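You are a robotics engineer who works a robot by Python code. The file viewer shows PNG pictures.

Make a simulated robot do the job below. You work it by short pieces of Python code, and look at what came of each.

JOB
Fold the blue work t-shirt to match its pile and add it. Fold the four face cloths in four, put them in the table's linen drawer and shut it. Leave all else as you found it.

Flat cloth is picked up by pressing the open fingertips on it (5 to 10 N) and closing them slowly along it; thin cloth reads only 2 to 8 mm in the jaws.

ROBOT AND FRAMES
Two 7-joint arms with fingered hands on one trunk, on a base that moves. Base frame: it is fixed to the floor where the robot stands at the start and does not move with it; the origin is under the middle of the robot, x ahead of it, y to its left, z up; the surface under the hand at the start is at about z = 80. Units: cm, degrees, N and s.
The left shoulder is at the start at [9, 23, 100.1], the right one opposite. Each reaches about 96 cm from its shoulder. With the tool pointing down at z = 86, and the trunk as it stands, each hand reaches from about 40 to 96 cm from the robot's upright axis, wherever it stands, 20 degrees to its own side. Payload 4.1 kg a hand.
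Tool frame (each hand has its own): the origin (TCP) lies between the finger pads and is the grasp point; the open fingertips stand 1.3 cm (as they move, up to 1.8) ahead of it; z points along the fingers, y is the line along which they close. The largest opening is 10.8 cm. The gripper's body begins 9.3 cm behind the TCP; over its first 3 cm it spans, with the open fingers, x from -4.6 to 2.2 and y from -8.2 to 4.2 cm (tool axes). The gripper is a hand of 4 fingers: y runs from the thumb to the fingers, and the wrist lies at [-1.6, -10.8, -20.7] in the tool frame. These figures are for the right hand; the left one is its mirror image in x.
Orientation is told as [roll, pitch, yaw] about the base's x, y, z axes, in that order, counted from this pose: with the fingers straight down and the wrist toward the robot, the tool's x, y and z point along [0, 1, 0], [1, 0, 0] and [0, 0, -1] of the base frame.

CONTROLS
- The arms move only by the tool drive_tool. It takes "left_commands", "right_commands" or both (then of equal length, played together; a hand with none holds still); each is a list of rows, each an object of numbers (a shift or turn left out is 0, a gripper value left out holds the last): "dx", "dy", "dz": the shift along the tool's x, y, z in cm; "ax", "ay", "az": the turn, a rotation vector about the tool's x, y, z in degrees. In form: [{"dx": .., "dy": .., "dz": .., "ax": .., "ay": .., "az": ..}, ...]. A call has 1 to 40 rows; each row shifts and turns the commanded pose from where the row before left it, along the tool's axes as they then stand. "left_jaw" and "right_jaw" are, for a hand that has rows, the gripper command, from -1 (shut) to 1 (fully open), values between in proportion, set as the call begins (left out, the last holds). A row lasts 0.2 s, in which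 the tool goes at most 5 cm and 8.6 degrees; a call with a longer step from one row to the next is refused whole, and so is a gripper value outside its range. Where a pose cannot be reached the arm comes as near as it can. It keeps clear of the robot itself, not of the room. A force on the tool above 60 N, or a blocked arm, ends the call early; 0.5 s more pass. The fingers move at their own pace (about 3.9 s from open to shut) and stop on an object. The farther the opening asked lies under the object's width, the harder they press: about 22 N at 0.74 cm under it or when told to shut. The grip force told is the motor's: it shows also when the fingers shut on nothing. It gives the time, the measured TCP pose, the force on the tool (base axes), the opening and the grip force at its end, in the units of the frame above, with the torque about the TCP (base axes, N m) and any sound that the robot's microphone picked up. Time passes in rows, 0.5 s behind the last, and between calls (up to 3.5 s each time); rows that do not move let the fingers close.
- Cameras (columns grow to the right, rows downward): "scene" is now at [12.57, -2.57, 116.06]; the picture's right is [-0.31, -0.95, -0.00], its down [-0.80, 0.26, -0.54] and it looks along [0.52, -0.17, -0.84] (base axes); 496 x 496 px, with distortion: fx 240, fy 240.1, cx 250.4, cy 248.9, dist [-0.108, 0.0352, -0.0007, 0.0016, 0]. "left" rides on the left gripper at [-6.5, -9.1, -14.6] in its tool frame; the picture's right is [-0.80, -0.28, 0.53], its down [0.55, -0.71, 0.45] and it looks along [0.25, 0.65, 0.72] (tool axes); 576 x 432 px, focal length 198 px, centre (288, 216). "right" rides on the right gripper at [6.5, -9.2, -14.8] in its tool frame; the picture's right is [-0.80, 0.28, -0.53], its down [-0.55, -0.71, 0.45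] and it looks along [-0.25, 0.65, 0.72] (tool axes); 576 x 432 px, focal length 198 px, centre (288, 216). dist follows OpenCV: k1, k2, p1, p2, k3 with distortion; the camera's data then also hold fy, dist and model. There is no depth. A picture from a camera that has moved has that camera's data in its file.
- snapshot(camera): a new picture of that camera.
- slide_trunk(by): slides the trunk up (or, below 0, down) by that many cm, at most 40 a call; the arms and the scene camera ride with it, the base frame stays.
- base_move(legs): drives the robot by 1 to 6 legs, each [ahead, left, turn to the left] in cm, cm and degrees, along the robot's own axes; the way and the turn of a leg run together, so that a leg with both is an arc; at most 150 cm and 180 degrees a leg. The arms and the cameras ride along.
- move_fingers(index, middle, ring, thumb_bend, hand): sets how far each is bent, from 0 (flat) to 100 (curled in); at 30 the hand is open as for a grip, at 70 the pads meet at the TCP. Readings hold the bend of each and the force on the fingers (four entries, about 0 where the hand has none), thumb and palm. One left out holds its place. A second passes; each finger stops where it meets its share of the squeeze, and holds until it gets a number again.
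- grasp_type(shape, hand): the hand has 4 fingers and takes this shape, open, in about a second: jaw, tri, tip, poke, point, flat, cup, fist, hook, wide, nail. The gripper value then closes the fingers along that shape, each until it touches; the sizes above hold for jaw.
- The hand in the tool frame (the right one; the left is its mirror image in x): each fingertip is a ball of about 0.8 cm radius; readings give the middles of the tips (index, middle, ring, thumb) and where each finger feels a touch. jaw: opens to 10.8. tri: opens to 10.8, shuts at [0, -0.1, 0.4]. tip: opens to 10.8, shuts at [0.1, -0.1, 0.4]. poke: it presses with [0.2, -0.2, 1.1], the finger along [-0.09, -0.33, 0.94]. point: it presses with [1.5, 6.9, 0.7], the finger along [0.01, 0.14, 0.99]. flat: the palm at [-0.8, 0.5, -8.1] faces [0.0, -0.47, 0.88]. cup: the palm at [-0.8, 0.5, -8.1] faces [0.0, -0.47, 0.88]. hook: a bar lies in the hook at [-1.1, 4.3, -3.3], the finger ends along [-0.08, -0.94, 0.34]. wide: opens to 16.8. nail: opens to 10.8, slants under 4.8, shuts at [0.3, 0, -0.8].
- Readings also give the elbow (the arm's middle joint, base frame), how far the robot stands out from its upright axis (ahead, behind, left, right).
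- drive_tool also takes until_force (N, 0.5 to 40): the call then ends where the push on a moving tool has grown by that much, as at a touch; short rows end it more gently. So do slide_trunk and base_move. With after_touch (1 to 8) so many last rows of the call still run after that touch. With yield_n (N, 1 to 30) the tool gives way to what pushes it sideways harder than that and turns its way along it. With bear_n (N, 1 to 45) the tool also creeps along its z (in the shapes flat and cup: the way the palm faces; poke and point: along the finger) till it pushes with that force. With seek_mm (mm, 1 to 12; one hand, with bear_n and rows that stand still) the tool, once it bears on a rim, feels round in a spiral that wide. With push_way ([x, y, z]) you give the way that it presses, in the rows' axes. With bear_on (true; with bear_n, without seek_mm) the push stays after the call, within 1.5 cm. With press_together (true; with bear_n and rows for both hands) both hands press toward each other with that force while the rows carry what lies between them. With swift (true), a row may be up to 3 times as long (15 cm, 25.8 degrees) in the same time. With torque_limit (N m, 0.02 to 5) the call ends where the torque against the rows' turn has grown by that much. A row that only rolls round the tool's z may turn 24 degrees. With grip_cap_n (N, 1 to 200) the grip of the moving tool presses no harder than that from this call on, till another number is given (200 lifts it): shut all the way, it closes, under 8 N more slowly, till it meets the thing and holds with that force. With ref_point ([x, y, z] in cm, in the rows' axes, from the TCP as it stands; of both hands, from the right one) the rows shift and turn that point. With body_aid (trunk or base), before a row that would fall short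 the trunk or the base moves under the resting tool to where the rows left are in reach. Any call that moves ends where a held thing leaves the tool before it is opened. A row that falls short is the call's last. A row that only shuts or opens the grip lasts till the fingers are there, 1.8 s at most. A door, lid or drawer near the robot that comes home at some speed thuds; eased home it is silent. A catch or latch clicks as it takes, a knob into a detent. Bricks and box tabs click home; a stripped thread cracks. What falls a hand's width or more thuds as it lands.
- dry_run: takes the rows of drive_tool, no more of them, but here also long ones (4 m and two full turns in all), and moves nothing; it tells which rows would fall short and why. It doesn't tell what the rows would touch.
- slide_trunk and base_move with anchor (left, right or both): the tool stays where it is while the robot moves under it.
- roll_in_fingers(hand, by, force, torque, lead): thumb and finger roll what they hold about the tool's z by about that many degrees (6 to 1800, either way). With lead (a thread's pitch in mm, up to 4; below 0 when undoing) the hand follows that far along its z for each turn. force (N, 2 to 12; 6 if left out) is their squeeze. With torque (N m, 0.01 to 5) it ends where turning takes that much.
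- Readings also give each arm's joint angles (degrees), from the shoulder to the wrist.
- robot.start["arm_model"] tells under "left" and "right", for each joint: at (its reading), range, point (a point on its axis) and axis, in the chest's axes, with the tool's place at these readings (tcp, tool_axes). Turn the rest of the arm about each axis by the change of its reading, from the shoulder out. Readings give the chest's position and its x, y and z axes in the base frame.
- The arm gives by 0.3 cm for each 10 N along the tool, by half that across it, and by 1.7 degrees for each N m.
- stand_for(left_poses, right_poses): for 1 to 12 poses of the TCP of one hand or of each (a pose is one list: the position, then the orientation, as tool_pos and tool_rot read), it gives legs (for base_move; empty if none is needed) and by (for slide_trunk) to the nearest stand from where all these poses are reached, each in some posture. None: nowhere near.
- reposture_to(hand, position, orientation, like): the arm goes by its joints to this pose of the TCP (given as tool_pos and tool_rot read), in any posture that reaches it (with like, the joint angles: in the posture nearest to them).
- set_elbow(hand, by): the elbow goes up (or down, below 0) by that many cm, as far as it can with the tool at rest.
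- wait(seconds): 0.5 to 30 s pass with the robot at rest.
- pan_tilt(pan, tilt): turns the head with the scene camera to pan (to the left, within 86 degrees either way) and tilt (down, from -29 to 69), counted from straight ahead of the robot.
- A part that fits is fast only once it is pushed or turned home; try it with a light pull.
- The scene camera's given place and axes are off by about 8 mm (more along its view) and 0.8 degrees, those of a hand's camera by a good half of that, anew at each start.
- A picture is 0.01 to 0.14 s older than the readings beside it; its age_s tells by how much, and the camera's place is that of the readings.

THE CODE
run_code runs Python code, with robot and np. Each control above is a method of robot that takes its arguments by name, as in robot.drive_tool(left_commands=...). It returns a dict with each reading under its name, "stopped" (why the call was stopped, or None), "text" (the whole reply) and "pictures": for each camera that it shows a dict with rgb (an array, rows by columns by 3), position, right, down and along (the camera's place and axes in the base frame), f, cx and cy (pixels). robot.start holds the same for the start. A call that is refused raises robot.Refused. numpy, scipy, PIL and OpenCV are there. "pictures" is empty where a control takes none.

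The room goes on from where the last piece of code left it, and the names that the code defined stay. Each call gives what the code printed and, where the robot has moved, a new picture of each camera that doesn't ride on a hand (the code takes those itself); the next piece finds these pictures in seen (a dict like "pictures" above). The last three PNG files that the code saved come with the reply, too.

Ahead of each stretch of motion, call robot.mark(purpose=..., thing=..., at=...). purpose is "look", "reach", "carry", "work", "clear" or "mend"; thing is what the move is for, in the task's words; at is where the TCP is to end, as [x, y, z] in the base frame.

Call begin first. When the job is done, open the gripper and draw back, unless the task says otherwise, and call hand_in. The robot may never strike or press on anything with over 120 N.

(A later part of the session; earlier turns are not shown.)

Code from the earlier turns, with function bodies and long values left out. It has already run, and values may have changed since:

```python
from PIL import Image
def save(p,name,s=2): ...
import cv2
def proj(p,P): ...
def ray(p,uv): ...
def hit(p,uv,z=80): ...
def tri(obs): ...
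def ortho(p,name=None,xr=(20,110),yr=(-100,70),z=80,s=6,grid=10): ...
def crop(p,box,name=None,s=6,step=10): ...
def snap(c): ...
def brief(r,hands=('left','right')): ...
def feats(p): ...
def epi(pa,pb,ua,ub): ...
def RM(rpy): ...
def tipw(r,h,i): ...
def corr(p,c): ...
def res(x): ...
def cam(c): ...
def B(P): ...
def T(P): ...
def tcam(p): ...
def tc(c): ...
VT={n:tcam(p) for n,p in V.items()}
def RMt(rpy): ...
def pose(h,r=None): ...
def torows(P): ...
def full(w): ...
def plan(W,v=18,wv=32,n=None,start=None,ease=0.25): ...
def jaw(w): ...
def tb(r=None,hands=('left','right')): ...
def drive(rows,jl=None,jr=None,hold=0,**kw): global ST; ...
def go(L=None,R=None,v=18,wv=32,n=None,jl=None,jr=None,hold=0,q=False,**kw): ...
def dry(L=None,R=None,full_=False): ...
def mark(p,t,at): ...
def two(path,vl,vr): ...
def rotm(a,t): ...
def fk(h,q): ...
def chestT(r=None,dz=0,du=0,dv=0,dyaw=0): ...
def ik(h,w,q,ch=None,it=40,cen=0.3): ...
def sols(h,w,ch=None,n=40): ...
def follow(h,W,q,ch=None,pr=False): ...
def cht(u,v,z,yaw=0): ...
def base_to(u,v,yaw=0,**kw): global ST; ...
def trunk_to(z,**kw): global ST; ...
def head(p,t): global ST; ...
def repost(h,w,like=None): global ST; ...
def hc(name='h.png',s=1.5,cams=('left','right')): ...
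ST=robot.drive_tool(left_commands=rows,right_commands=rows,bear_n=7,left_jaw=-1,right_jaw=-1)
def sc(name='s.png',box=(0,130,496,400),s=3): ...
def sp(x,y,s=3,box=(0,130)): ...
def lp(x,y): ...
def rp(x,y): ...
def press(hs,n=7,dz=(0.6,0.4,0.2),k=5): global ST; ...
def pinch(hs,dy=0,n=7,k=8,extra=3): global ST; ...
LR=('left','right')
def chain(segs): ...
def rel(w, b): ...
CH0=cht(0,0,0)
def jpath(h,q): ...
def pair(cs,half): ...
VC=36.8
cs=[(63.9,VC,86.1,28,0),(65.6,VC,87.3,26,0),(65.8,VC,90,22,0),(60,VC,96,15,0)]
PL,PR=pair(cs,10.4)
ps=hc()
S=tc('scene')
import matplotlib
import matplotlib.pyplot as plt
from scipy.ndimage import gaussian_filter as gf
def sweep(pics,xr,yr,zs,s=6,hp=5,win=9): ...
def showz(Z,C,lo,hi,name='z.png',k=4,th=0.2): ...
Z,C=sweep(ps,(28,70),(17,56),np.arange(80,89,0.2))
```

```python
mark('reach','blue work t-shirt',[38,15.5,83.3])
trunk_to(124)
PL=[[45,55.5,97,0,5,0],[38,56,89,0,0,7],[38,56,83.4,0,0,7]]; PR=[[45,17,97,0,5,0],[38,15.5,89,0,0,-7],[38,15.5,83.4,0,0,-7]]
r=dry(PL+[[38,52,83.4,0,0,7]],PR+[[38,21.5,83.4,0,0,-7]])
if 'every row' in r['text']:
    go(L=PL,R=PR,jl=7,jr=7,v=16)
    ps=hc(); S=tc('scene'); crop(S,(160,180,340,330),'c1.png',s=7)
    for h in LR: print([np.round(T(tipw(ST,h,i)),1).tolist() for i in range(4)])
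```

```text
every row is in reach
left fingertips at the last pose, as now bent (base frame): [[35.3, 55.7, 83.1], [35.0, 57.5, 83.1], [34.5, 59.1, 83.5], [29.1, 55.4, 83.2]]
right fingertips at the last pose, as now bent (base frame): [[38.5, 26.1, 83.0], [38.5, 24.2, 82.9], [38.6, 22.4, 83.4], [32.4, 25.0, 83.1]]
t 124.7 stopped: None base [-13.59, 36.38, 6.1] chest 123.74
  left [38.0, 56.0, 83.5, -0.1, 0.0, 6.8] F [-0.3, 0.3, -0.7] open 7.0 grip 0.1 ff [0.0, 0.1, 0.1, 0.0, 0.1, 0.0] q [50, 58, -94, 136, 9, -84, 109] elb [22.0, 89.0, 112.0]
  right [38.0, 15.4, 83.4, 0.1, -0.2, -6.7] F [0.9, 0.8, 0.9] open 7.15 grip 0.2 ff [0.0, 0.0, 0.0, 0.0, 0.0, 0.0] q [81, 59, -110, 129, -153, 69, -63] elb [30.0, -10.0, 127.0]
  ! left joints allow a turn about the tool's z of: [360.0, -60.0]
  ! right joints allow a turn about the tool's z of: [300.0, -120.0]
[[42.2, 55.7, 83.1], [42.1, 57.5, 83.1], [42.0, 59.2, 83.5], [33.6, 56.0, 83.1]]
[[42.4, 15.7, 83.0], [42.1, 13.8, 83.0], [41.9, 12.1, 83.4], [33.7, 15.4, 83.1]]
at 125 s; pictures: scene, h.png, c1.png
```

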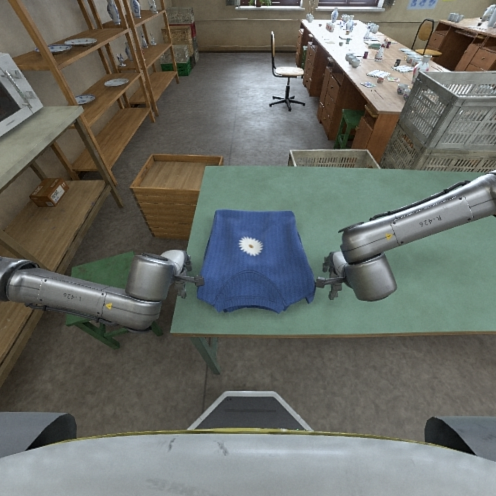

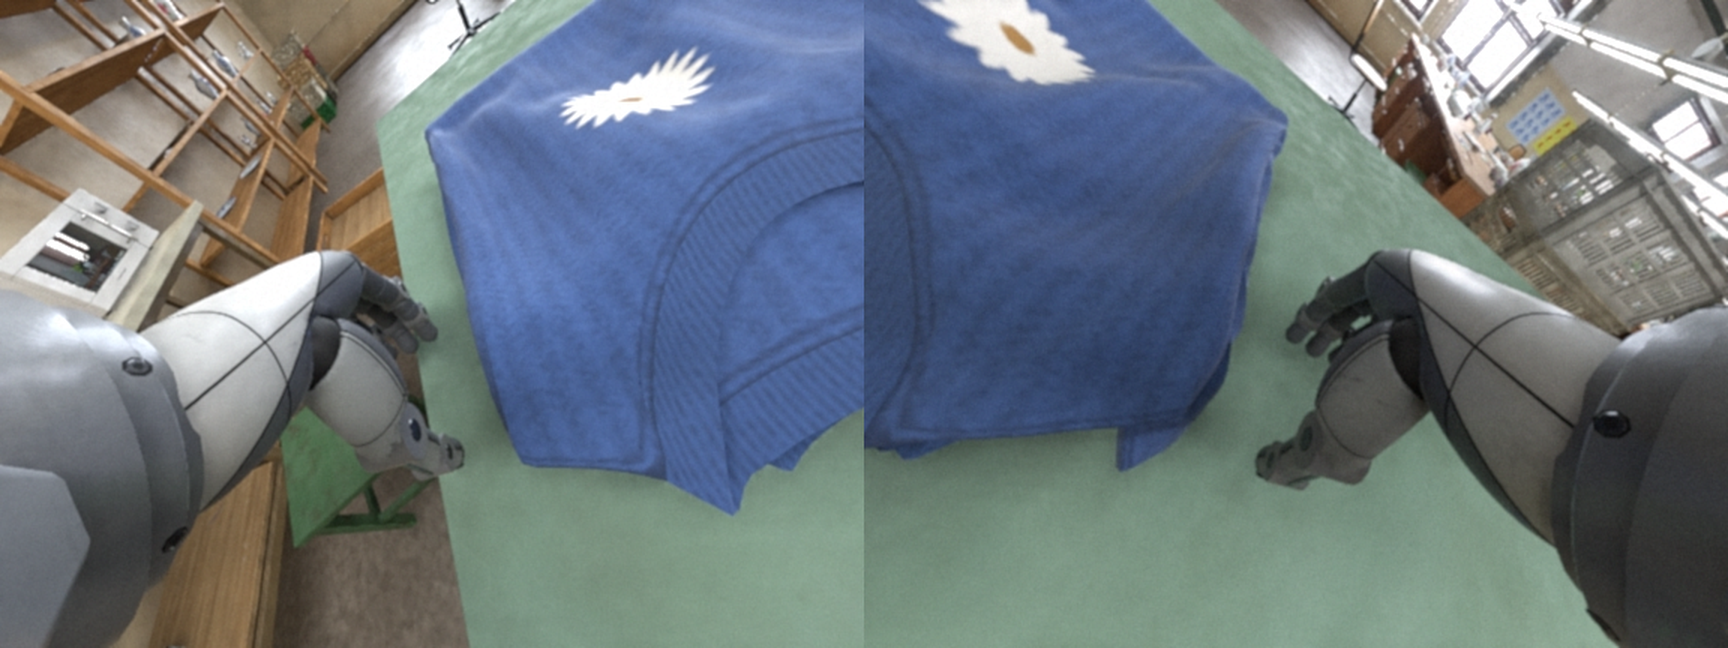

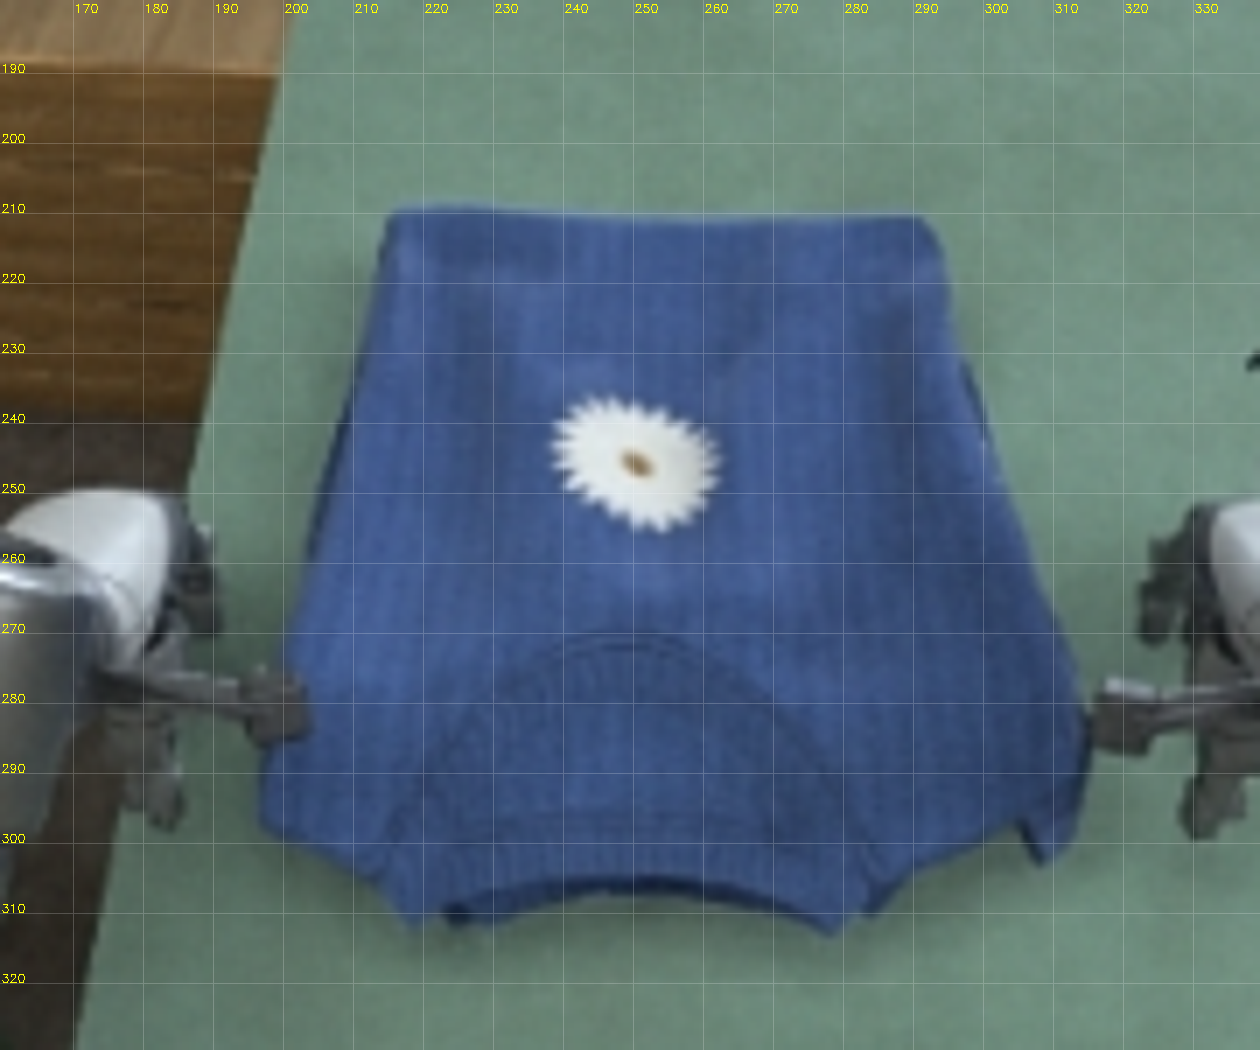

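```python
print('hem tip',tri([(ps[1],rp(1122,470)),(S,(308.5,303))]))
print('left sh',tri([(ps[0],lp(523,463)),(S,(196.5,298))]))
print('left collar',tri([(ps[0],lp(735,514)),(S,(218.5,312))]), 'pile collar',tri([(ps[0],lp(790,470)),(S,(226,312))]))
print('far right',tri([(ps[1],rp(1285,122)),(S,(292.5,211.5))]),'far left',tri([(ps[0],lp(427,131)),(S,(215,209.7))]))
for z in (81,82,83,84): print(z,hit(ps[1],[rp(1228,365),rp(1232,340),rp(1247,290),rp(1195,417)],z)[:,:2].tolist(),hit(S,[(315,286),(313,275),(308,265)],z)[:,:2].tolist())
```

```text
hem tip (array([31.27, 22.02, 83.53]), [array([-1.2, -1.6]), array([0.4, 0.2])])
left sh (array([31.63, 51.64, 85.4 ]), [array([ 0.6, -0.1]), array([-0.1, -0. ])])
left collar (array([28.5 , 45.76, 83.85]), [array([ 0.3, -0.4]), array([-0.1,  0. ])]) pile collar (array([29.09, 43.68, 83.1 ]), [array([-1.8,  5.6]), array([ 0.8, -0.8])])
far right (array([63.86, 23.55, 85.62]), [array([0.6, 0.1]), array([-0.2,  0.1])]) far left (array([63.94, 49.64, 86.15]), [array([-1. ,  0.4]), array([0.5, 0.1])])
81 [[38.8, 18.91], [40.66, 19.29], [45.39, 19.69], [34.96, 19.58]] [[37.85, 18.84], [41.59, 18.88], [45.18, 19.91]]
82 [[38.27, 19.13], [40.03, 19.49], [44.49, 19.87], [34.65, 19.76]] [[37.3, 19.15], [40.97, 19.19], [44.51, 20.19]]
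83 [[37.75, 19.35], [39.39, 19.68], [43.59, 20.04], [34.35, 19.94]] [[36.75, 19.45], [40.36, 19.49], [43.84, 20.48]]
84 [[37.22, 19.56], [38.76, 19.88], [42.69, 20.21], [34.04, 20.12]] [[36.2, 19.76], [39.75, 19.79], [43.17, 20.77]]
at 125 s; pictures: none, as the robot has not moved
```

```python
mark('work','blue work t-shirt',[38,21.2,83.3])
go(L=[[38,54,84,0,0,7],[38,52.2,84.3,0,0,7]],R=[[38,17.6,82.4,0,0,-7],[38,21.2,83.2,0,0,-7]],v=4,until_force=8)
ps=hc(); S=tc('scene'); crop(S,(160,180,340,330),'c1.png',s=7)
```

```text
t 127.9 stopped: None base [-13.59, 36.38, 6.1] chest 123.73
  left [38.0, 52.2, 84.3, -0.1, 0.0, 6.8] F [0.8, 0.9, -2.7] open 7.0 grip 0.0 ff [0.0, 0.1, 0.0, 0.0, 0.0, 0.1] q [51, 52, -92, 136, 12, -90, 110] elb [24.0, 86.0, 110.0]
  right [38.0, 21.2, 83.2, 0.1, -0.1, -7.1] F [0.1, -3.8, -0.5] open 7.03 grip 0.1 ff [0.0, 0.1, 0.0, 0.0, 0.0, 0.0] q [80, 50, -106, 127, -149, 76, -60] elb [33.0, -5.0, 124.0]
  ! left joints allow a turn about the tool's z of: [360.0, -60.0]
  ! right joints allow a turn about the tool's z of: [330.0, -130.0]
at 129 s; pictures: scene, h.png, c1.png
```

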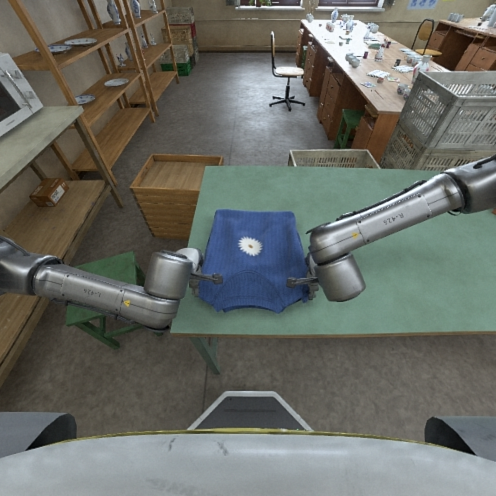

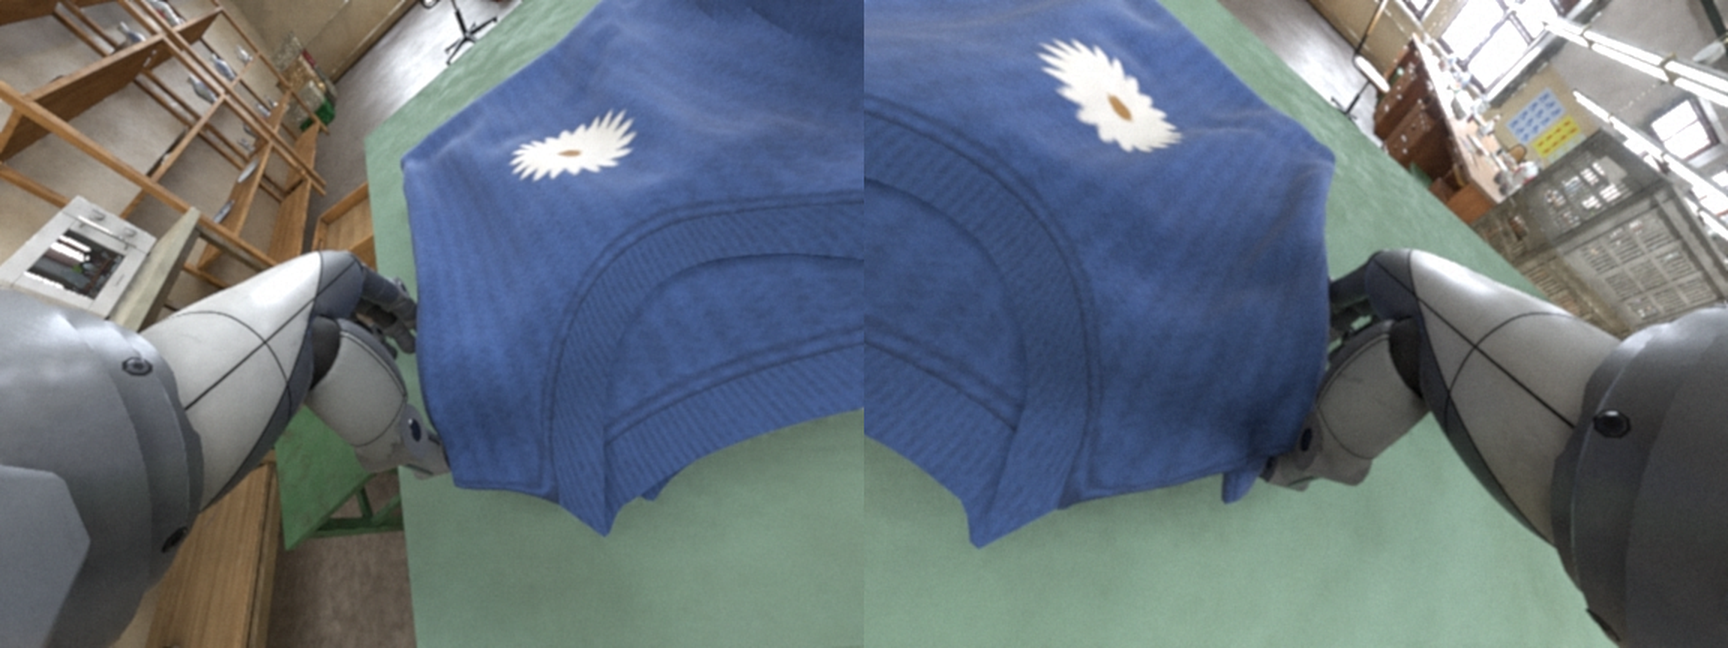

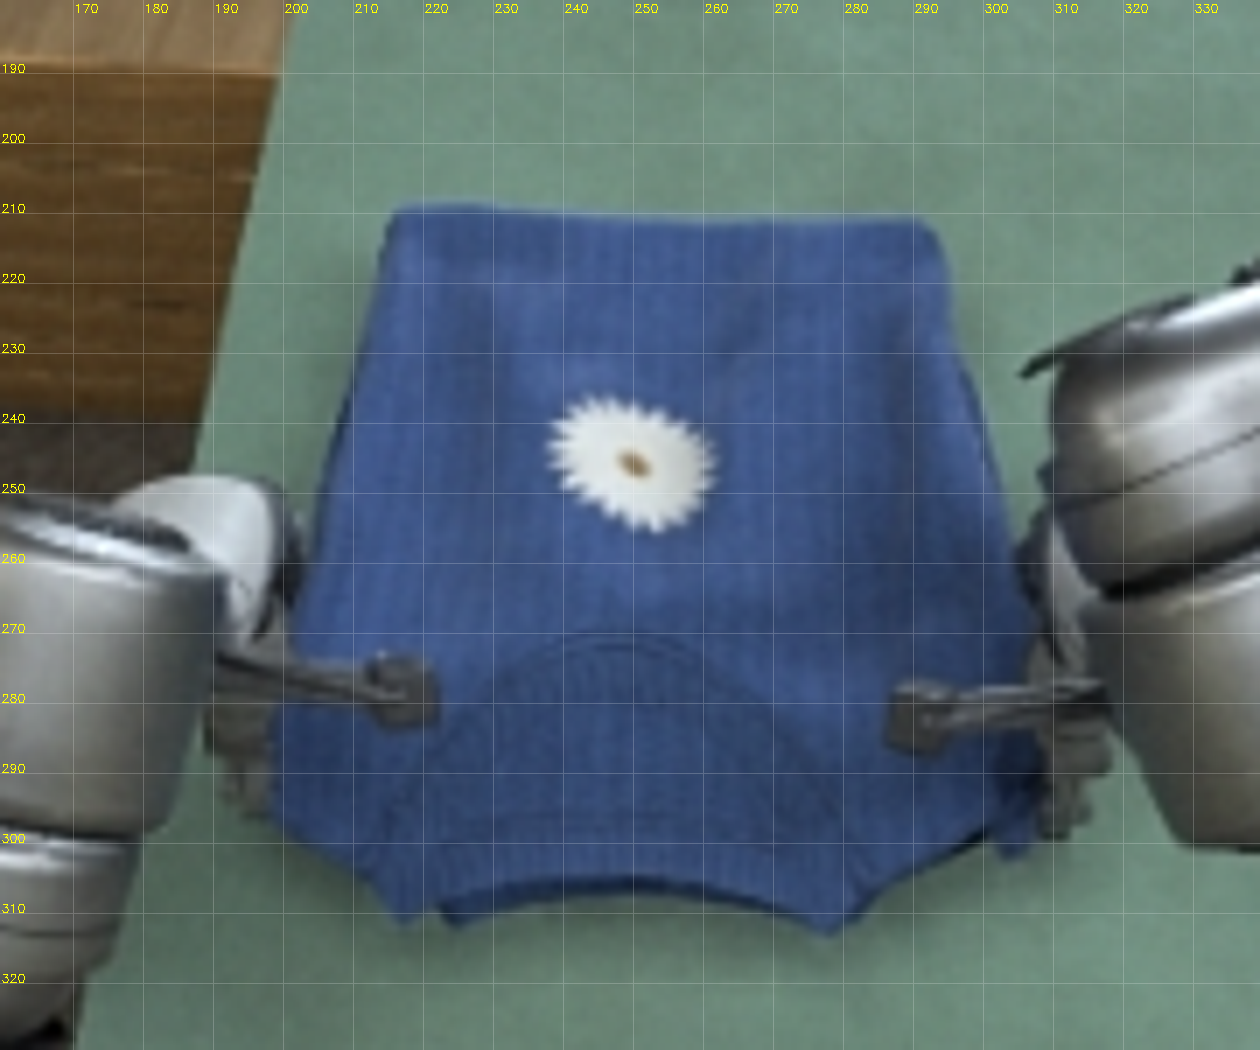

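```python
mark('clear','blue work t-shirt',[46,12,96])
go(L=[[38,55.5,84.6,0,0,7],[40,57,90,0,0,4],[47,57,97,0,0,0]],R=[[38,17.5,83.4,0,0,-7],[40,14,89,0,0,-4],[47,11,97,0,0,0]],v=13,jl=5,jr=5)
ps=hc(); S=tc('scene'); crop(S,(160,180,340,330),'c1.png',s=7); ortho(S,'o.png',xr=(20,75),yr=(15,60),s=12,z=84.8,grid=5)
```

```text
t 132.0 stopped: None base [-13.59, 36.38, 6.1] chest 123.8
  left [46.9, 57.0, 97.0, 0.2, 0.0, 0.1] F [0.2, -0.0, -0.5] open 5.06 grip 0.0 ff [0.0, 0.1, 0.0, 0.1, 0.0, 0.0] q [66, 67, -83, 135, 35, -75, 94] elb [24.0, 90.0, 123.0]
  right [47.1, 11.1, 97.0, -0.3, 0.2, -0.1] F [-0.8, -0.7, -0.8] open 4.86 grip 0.1 ff [0.0, 0.0, 0.0, 0.1, 0.1, 0.0] q [102, 73, -115, 118, -126, 47, -95] elb [23.0, -13.0, 138.0]
  ! left joints allow a turn about the tool's z of: [60.0, -80.0]
  ! right joints allow a turn about the tool's z of: [310.0, -20.0]
at 132 s; pictures: scene, h.png, c1.png, o.png
```

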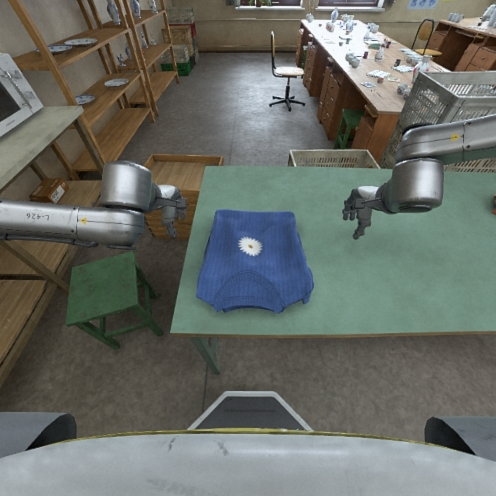

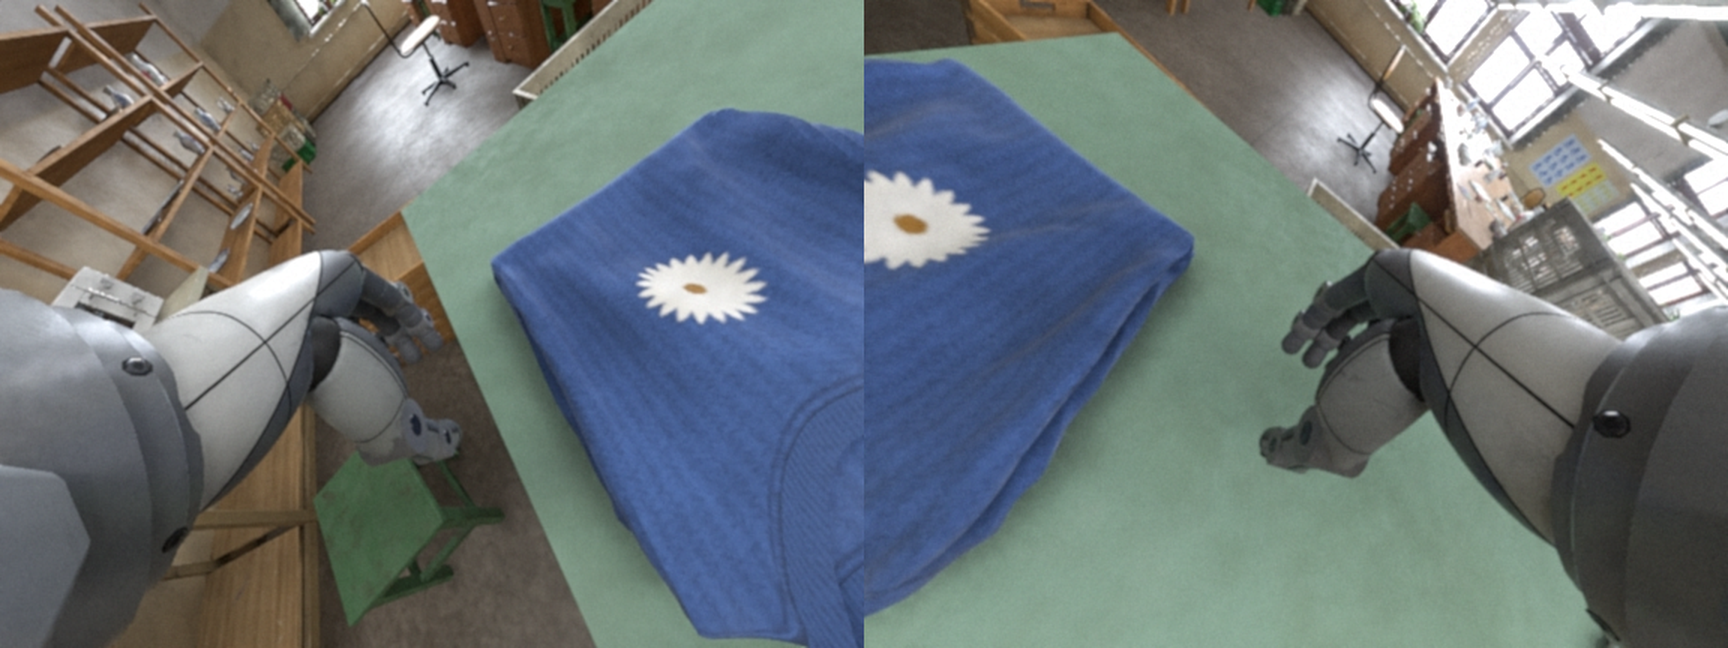

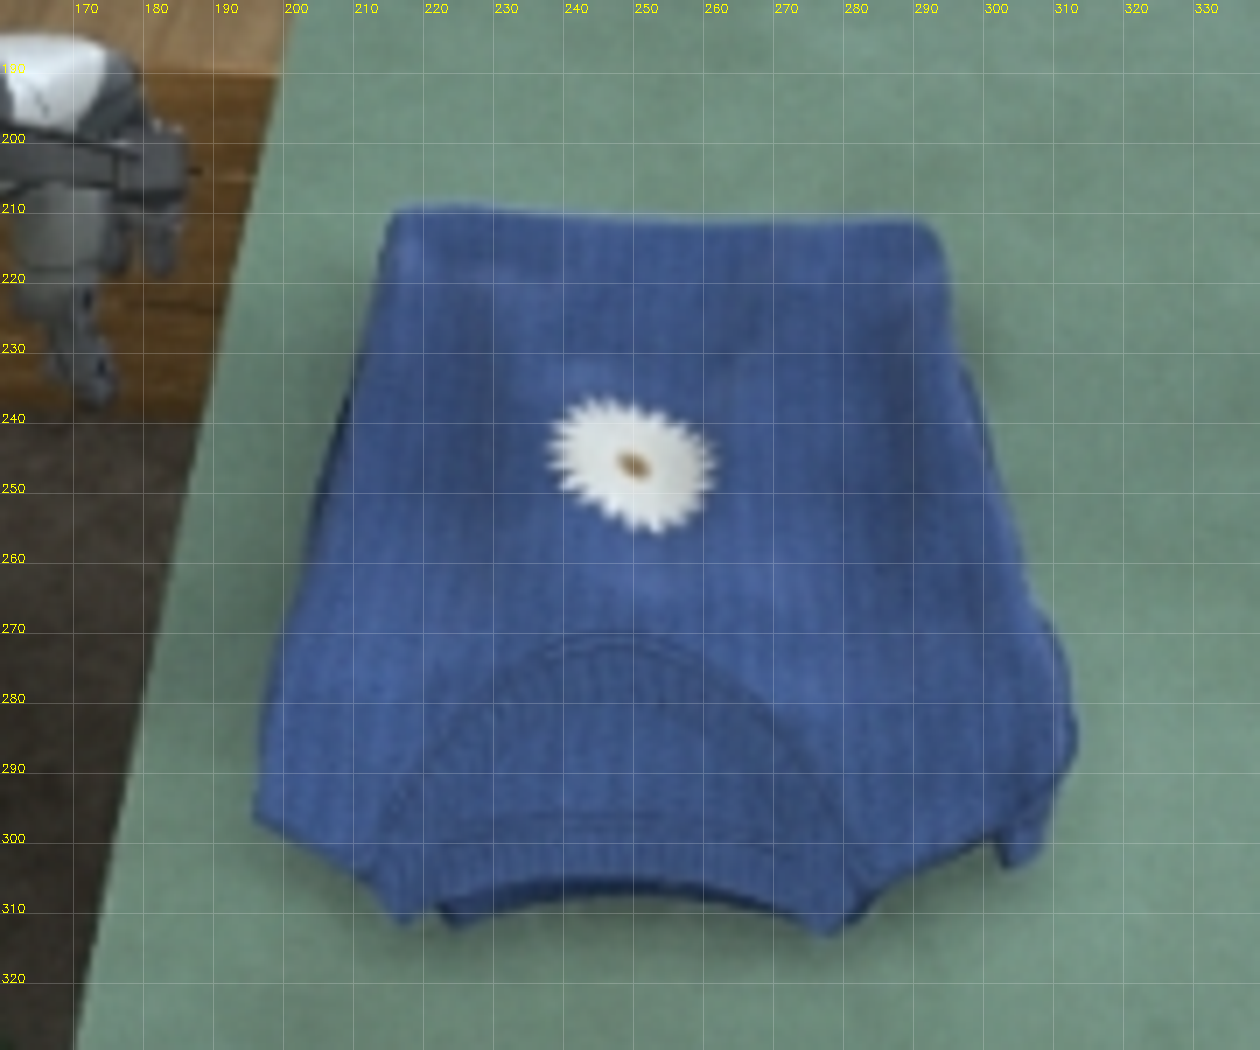

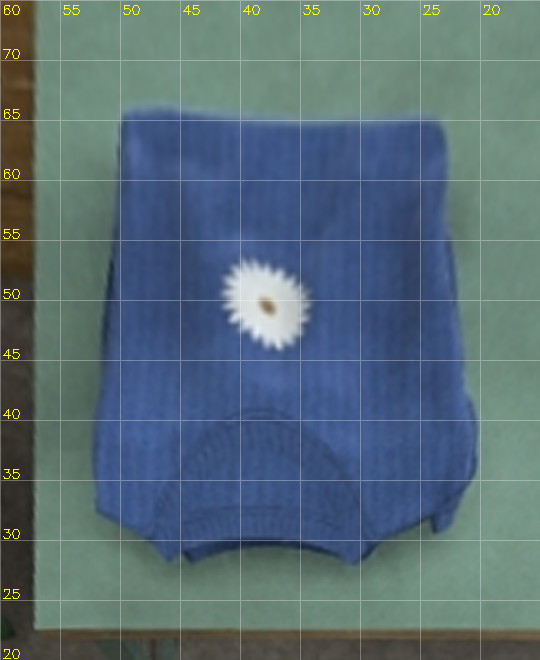

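```python
SHIRT_DONE=S
mark('reach','face cloths',[47,-92,97])
base_to(-9,-66,0); tb()
ps=hc(); S=sc(box=(0,100,496,400),s=3); ortho(S,'o.png',xr=(10,105),yr=(-125,-30),s=11,z=80.3,grid=5)
```

```text
leg [   0.6 -103.6    0. ] base(table) [ -8.5 -64.5] 0.4 None
t 137.4 stopped: None base [-1.58, -65.07, 6.5] chest 123.8
  left [48.1, -45.0, 97.0, 0.2, 0.0, 0.2] F [0.8, -0.8, 1.2] open 5.06 grip 0.1 ff [0.1, 0.1, 0.0, 0.0, 0.1, 0.1] q [66, 67, -83, 135, 35, -75, 94] elb [25.0, -12.0, 123.0]
  right [48.3, -91.0, 97.1, -0.3, 0.2, 0.0] F [-0.4, -2.6, 0.3] open 4.86 grip 0.0 ff [0.0, 0.0, 0.0, 0.0, 0.0, 0.0] q [102, 73, -114, 118, -126, 47, -95] elb [24.0, -115.0, 138.0]
at 137 s; pictures: scene, h.png, s.png, o.png
```

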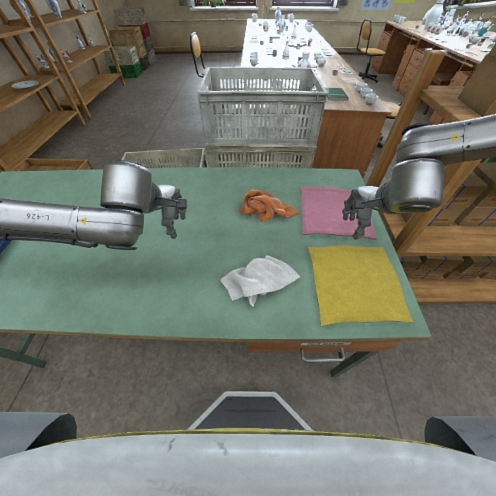

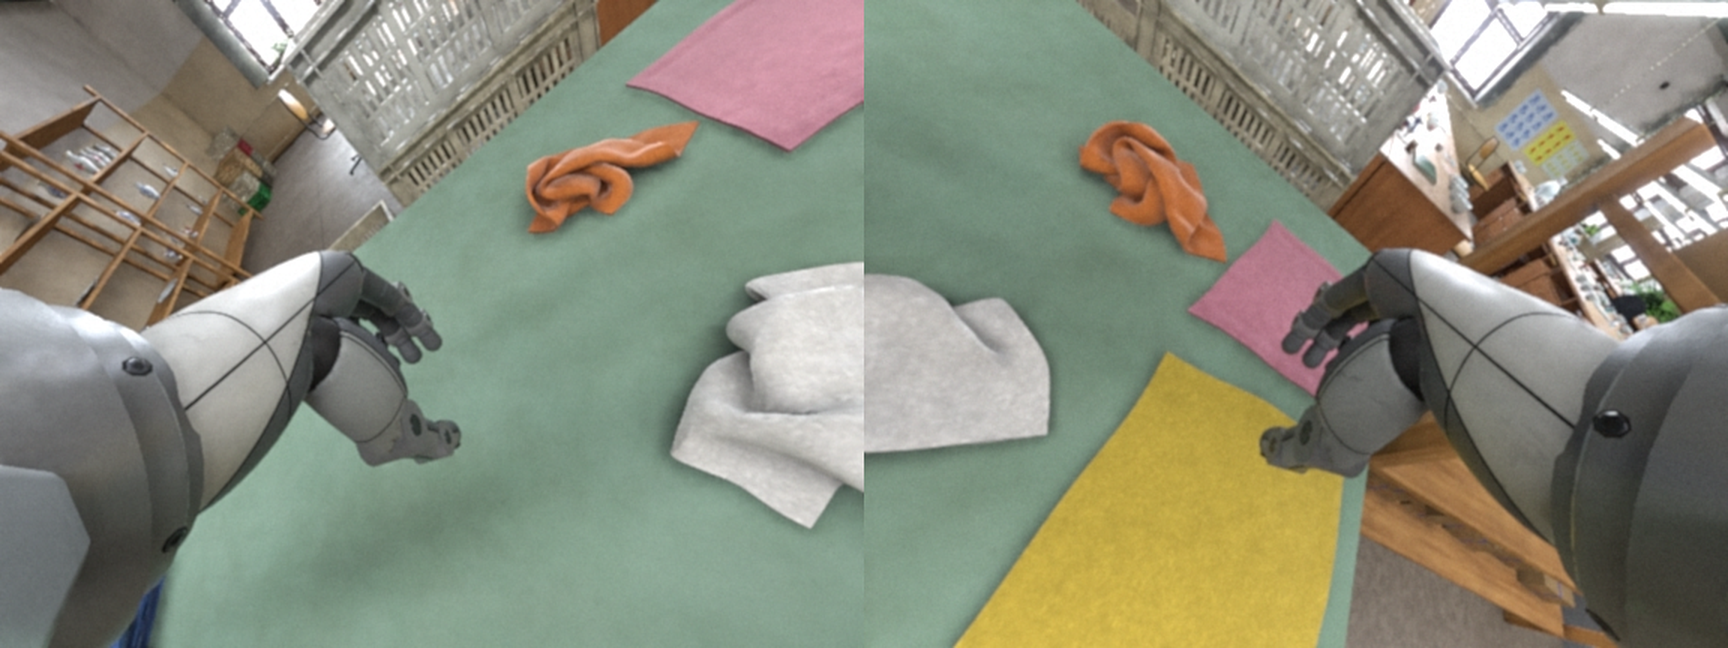

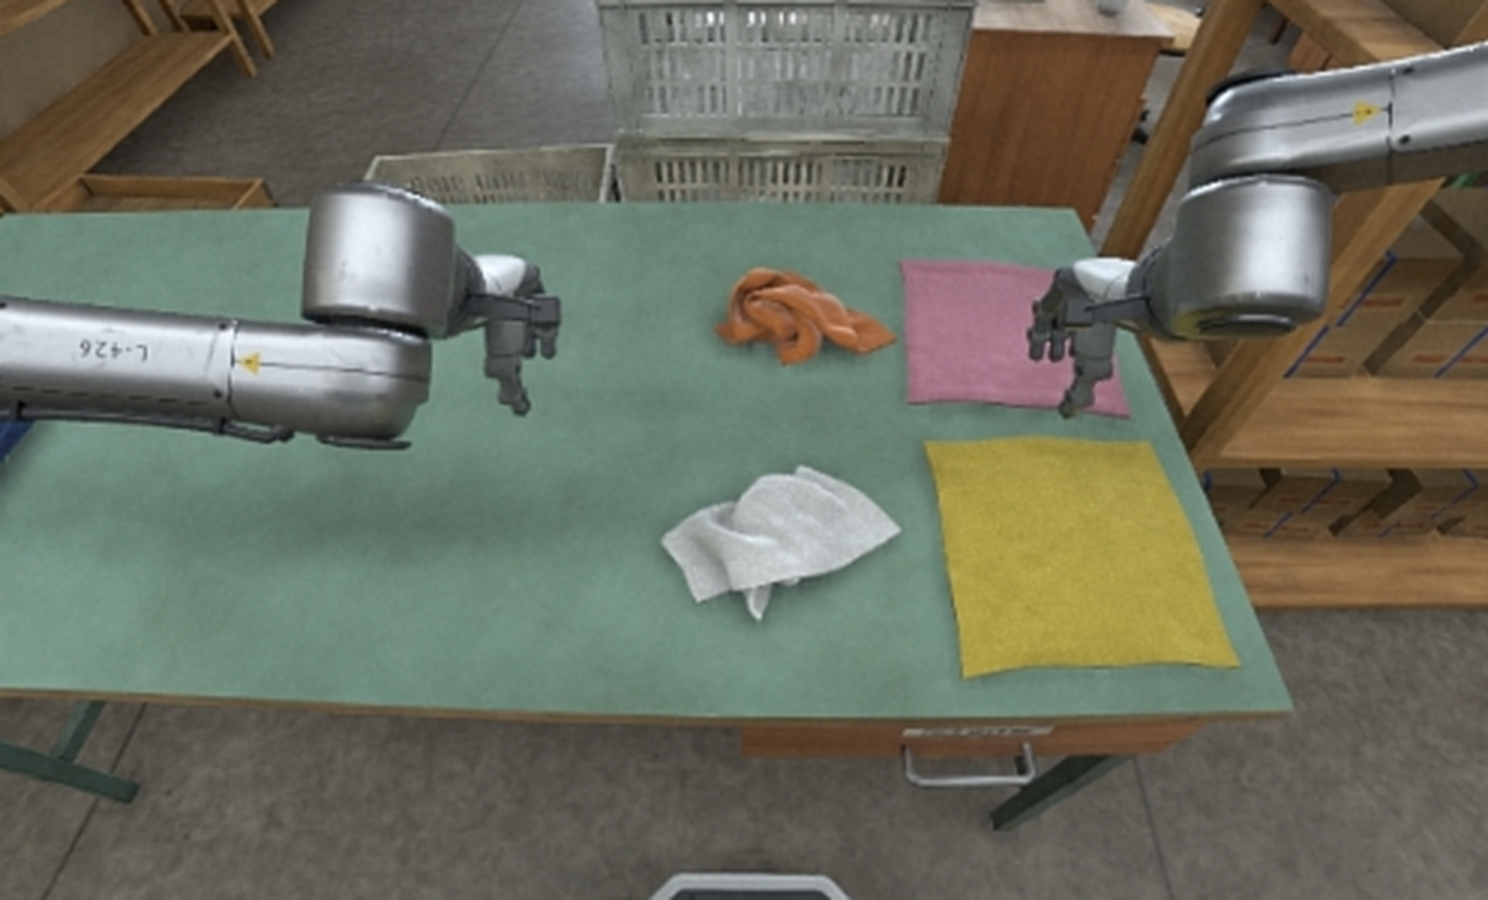

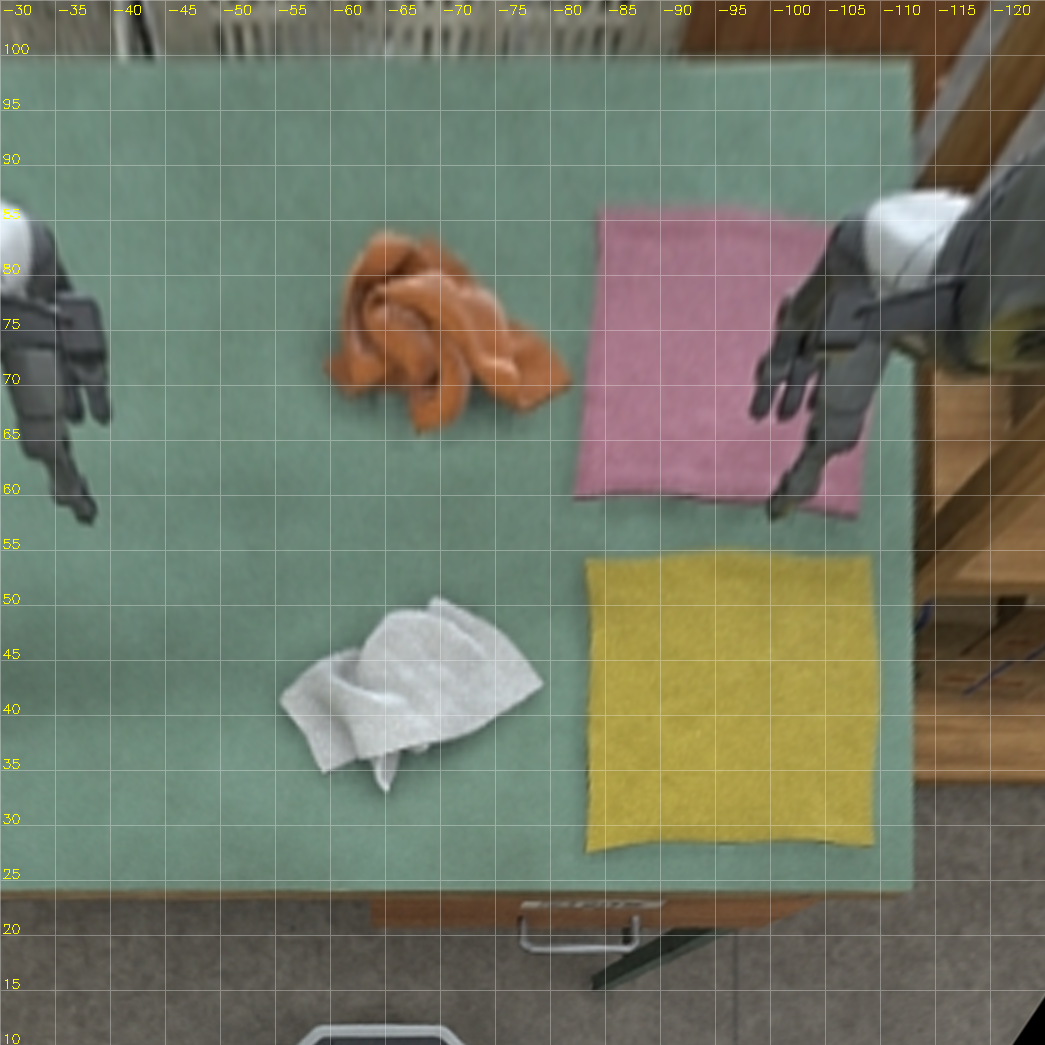

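```python
S5=S
def s5(x,y): return sp(x,y,3,(0,100))
def h2(x,y): return (x/2-0.5,y/2-0.5)
def vline(obs):
    A=[];b=[]
    for p,uv in obs:
        d=ray(p,uv)[0][:2]; d/=np.linalg.norm(d); n=np.array([-d[1],d[0]]); A.append(n); b.append(n@p['position'][:2])
    return np.round(np.linalg.lstsq(np.array(A),np.array(b),rcond=None)[0],1)
print('near post',vline([(S5,s5(1230,420)),(VT['S2'],h2(603,150))]),'far post',vline([(S5,s5(1180,130)),(VT['S2'],h2(463,100))]))
print('handle L',tri([(S5,s5(912,780)),(VT['S2'],h2(688,391)),(VT['R3'],h2(505,826))]))
print('handle R',tri([(S5,s5(1031,778)),(VT['S2'],h2(708,361)),(VT['R3'],h2(575,837))]))
print('front low L',tri([(S5,s5(742,756)),(VT['S2'],h2(622,458))]))
crop(S5,(235,325,420,375),'c1.png',s=8)
crop(S5,(210,175,320,315),'c2.png',s=8)
```

```text
near post [  62.  -124.6] far post [ 100.7 -124.3]
handle L (array([ 21.19, -80.18,  69.67]), [array([0.9, 0.2]), array([ 0.4, -0.6]), array([-1.5, -1.1])])
handle R (array([ 21.26, -91.62,  69.42]), [array([-0. ,  0.3]), array([ 0.2, -0.1]), array([-0. , -0.6])])
front low L (array([ 24.79, -63.51,  64.98]), [array([-0. , -0.5]), array([0.4, 0.2])])
at 137 s; pictures: c1.png, c2.png
```

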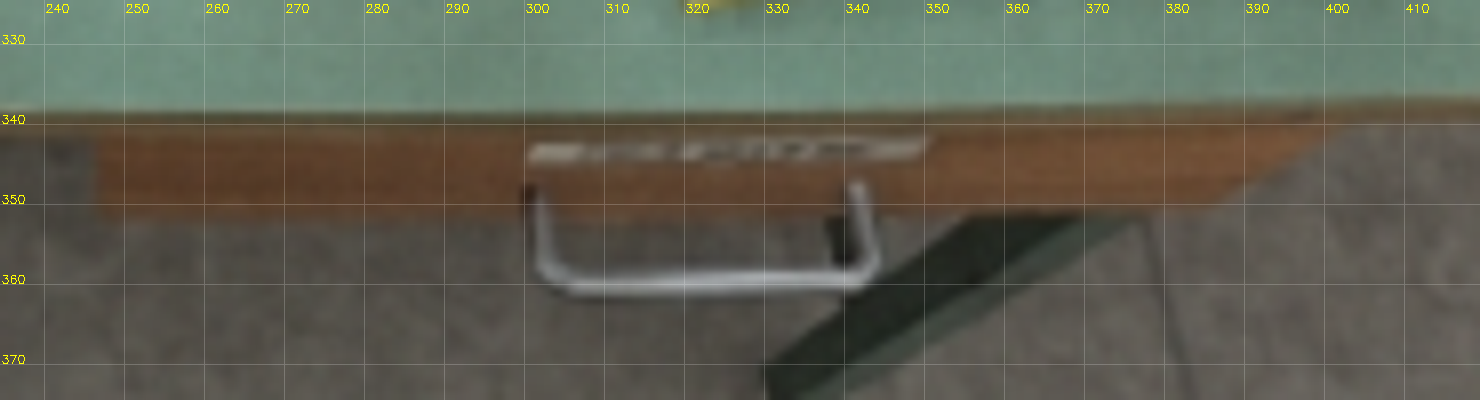

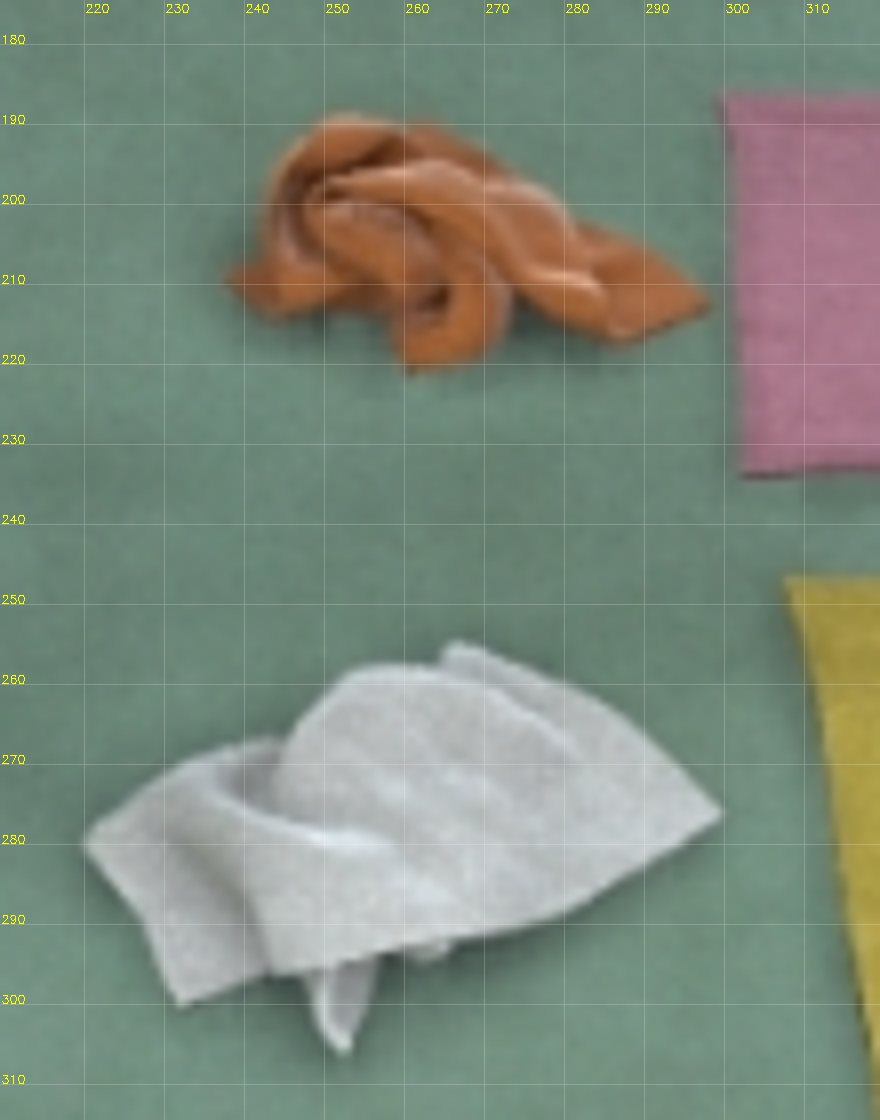

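```python
def laypath(uf,sg,L=9.8,tilt=35):
    # fold line ends at uf, travelling in direction sg; (u,z,pitch)
    z0=81.3
    return [(uf-sg*15,z0+L+2,sg*tilt*0.6),(uf-sg*13.5,z0+L-1.5,sg*tilt),(uf-sg*7.5,z0+L*0.62,sg*tilt),(uf-sg*2.7,z0+3.4,sg*tilt),(uf,z0+1.3,sg*tilt)]
for b in [(-10,-82,124,0),(-10,-90,124,0),(-8,-78,124,-15)]:
  for h,vv in (('left',-86.5),('right',-106.2)):
    pth=[(41.2,90,0),(41.2,81.5,0)]+laypath(32,-1)+[(30,86,-25),(60,92,0),(72,81.5,0)]+laypath(48,-1)
    W=[rel([p[0],vv,p[1],0,p[2],0],b) for p in pth]
    q=np.array(ST[h+'_joint angles']); p,R_,_,_=fk(h,q)
    print(b,h,follow(h,[np.r_[p,0,0,0]]+[np.round(w,1) for w in W],q,CH0,pr=(b[1]==-82)))
```

```text
[56.21163688120683, 19.479418701417615, -26.36225608775009, 0.0, 0.0, 0.0] [67, 67, -83, 135, 35, -75, 94] 0.0 [34.0, 53.0, -1.0]
    [51.2, -4.5, -34.0, 0.0, 0.0, 0.0] [75, 27, -96, 122, 33, -92, 117] 0.0 [46.0, 30.0, -7.0]
    [51.2, -4.5, -42.5, 0.0, 0.0, 0.0] [68, 24, -102, 113, 24, -86, 119] 0.0 [44.0, 30.0, -12.0]
    [57.0, -4.5, -30.9, 0.0, -21.0, 0.0] [76, 26, -102, 118, 13, -97, 121] 0.0 [46.0, 29.0, -7.0]
    [55.5, -4.5, -34.4, 0.0, -35.0, 0.0] [64, 22, -105, 112, -11, -104, 118] 0.0 [43.0, 29.0, -16.0]
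    [49.5, -4.5, -36.6, 0.0, -35.0, 0.0] [43, 19, -94, 112, -31, -104, 99] 0.0 [34.0, 30.0, -27.0]
    [44.7, -4.5, -39.3, 0.0, -35.0, 0.0] [26, 15, -87, 110, -47, -97, 89] 0.0 [25.0, 30.0, -34.0]
    [42.0, -4.5, -41.4, 0.0, -35.0, 0.0] [15, 14, -82, 107, -56, -90, 85] 0.0 [17.0, 30.0, -37.0]
    [40.0, -4.5, -38.0, 0.0, -25.0, 0.0] [6, 7, -74, 116, -52, -91, 66] 0.0 [12.0, 26.0, -38.0]
    [70.0, -4.5, -32.0, 0.0, 0.0, 0.0] [49, 4, -42, 83, 7, -90, 55] 0.0 [38.0, 20.0, -24.0]
    [82.0, -4.5, -42.5, 0.0, 0.0, 0.0] [66, -3, -60, 29, 28, -51, 57] 0.0 [42.0, 13.0, -15.0]
    [73.0, -4.5, -30.9, 0.0, -21.0, 0.0] [53, 15, -63, 87, -2, -77, 77] 0.0 [40.0, 26.0, -21.0]
    [71.5, -4.5, -34.4, 0.0, -35.0, 0.0] [47, 16, -70, 84, -24, -72, 90] 0.0 [37.0, 28.0, -25.0]
    [65.5, -4.5, -36.6, 0.0, -35.0, 0.0] [41, 16, -72, 91, -30, -77, 90] 0.0 [34.0, 29.0, -28.0]
    [60.7, -4.5, -39.3, 0.0, -35.0, 0.0] [34, 15, -74, 94, -36, -79, 90] 0.0 [30.0, 29.0, -30.0]
    [58.0, -4.5, -41.4, 0.0, -35.0, 0.0] [30, 15, -74, 94, -40, -79, 90] 0.0 [28.0, 29.0, -32.0]
(-10, -82, 124, 0) left (8, np.float64(0.0))
    [56.24564414305749, -26.432742133794655, -26.254884351343133, 0.0, 0.0, 0.0] [97, 75, -108, 118, -125, 49, -99] 0.0 [32.0, -52.0, 13.0]
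    [51.2, -24.2, -34.0, 0.0, 0.0, 0.0] [81, 71, -100, 126, -142, 58, -86] 0.0 [34.0, -52.0, 6.0]
    [51.2, -24.2, -42.5, 0.0, 0.0, 0.0] [65, 65, -93, 119, -152, 58, -86] 0.0 [34.0, -52.0, -2.0]
    [57.0, -24.2, -30.9, 0.0, -21.0, 0.0] [60, 72, -76, 130, -164, 68, -87] 1.0 [30.0, -55.0, -1.0]
    [55.5, -24.2, -34.4, 0.0, -35.0, 0.0] [34, 68, -59, 138, -164, 75, -91] 19.8 [24.0, -56.0, -11.0]
    [49.5, -24.2, -36.6, 0.0, -35.0, 0.0] [0, 56, -28, 143, -164, 66, -115] 21.0 [10.0, -55.0, -22.0]
    [44.7, -24.2, -39.3, 0.0, -35.0, 0.0] [-27, 16, 1, 133, -164, 34, -172] 3.7 [-8.0, -33.0, -34.0]
    [42.0, -24.2, -41.4, 0.0, -35.0, 0.0] [-31, 16, 0, 131, -164, 28, -172] 3.8 [-12.0, -33.0, -33.0]
    [40.0, -24.2, -38.0, 0.0, -25.0, 0.0] [-28, 19, 2, 142, -164, 51, -170] 2.3 [-10.0, -36.0, -33.0]
    [70.0, -24.2, -32.0, 0.0, 0.0, 0.0] [49, 52, -42, 89, -134, 68, -140] 0.0 [35.0, -48.0, -12.0]
    [82.0, -24.2, -42.5, 0.0, 0.0, 0.0] [61, 36, -63, 43, -118, 41, -155] 0.0 [42.0, -38.0, -11.0]
    [73.0, -24.2, -30.9, 0.0, -21.0, 0.0] [59, 60, -65, 98, -155, 52, -107] 0.0 [35.0, -50.0, -5.0]
    [71.5, -24.2, -34.4, 0.0, -35.0, 0.0] [37, 54, -46, 107, -164, 53, -106] 12.1 [29.0, -51.0, -16.0]
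    [65.5, -24.2, -36.6, 0.0, -35.0, 0.0] [10, 33, -13, 113, -164, 48, -145] 9.6 [17.0, -44.0, -31.0]
    [60.7, -24.2, -39.3, 0.0, -35.0, 0.0] [-2, 16, 1, 114, -164, 40, -172] 4.4 [8.0, -34.0, -37.0]
    [58.0, -24.2, -41.4, 0.0, -35.0, 0.0] [-7, 14, 1, 115, -164, 36, -172] 4.6 [5.0, -33.0, -37.0]
(-10, -82, 124, 0) right (0, np.float64(21.7))
(-10, -90, 124, 0) left (9, np.float64(0.0))
(-10, -90, 124, 0) right (0, np.float64(8.1))
(-8, -78, 124, -15) left (0, np.float64(4.7))
(-8, -78, 124, -15) right (0, np.float64(11.1))
at 137 s; pictures: none, as the robot has not moved
```

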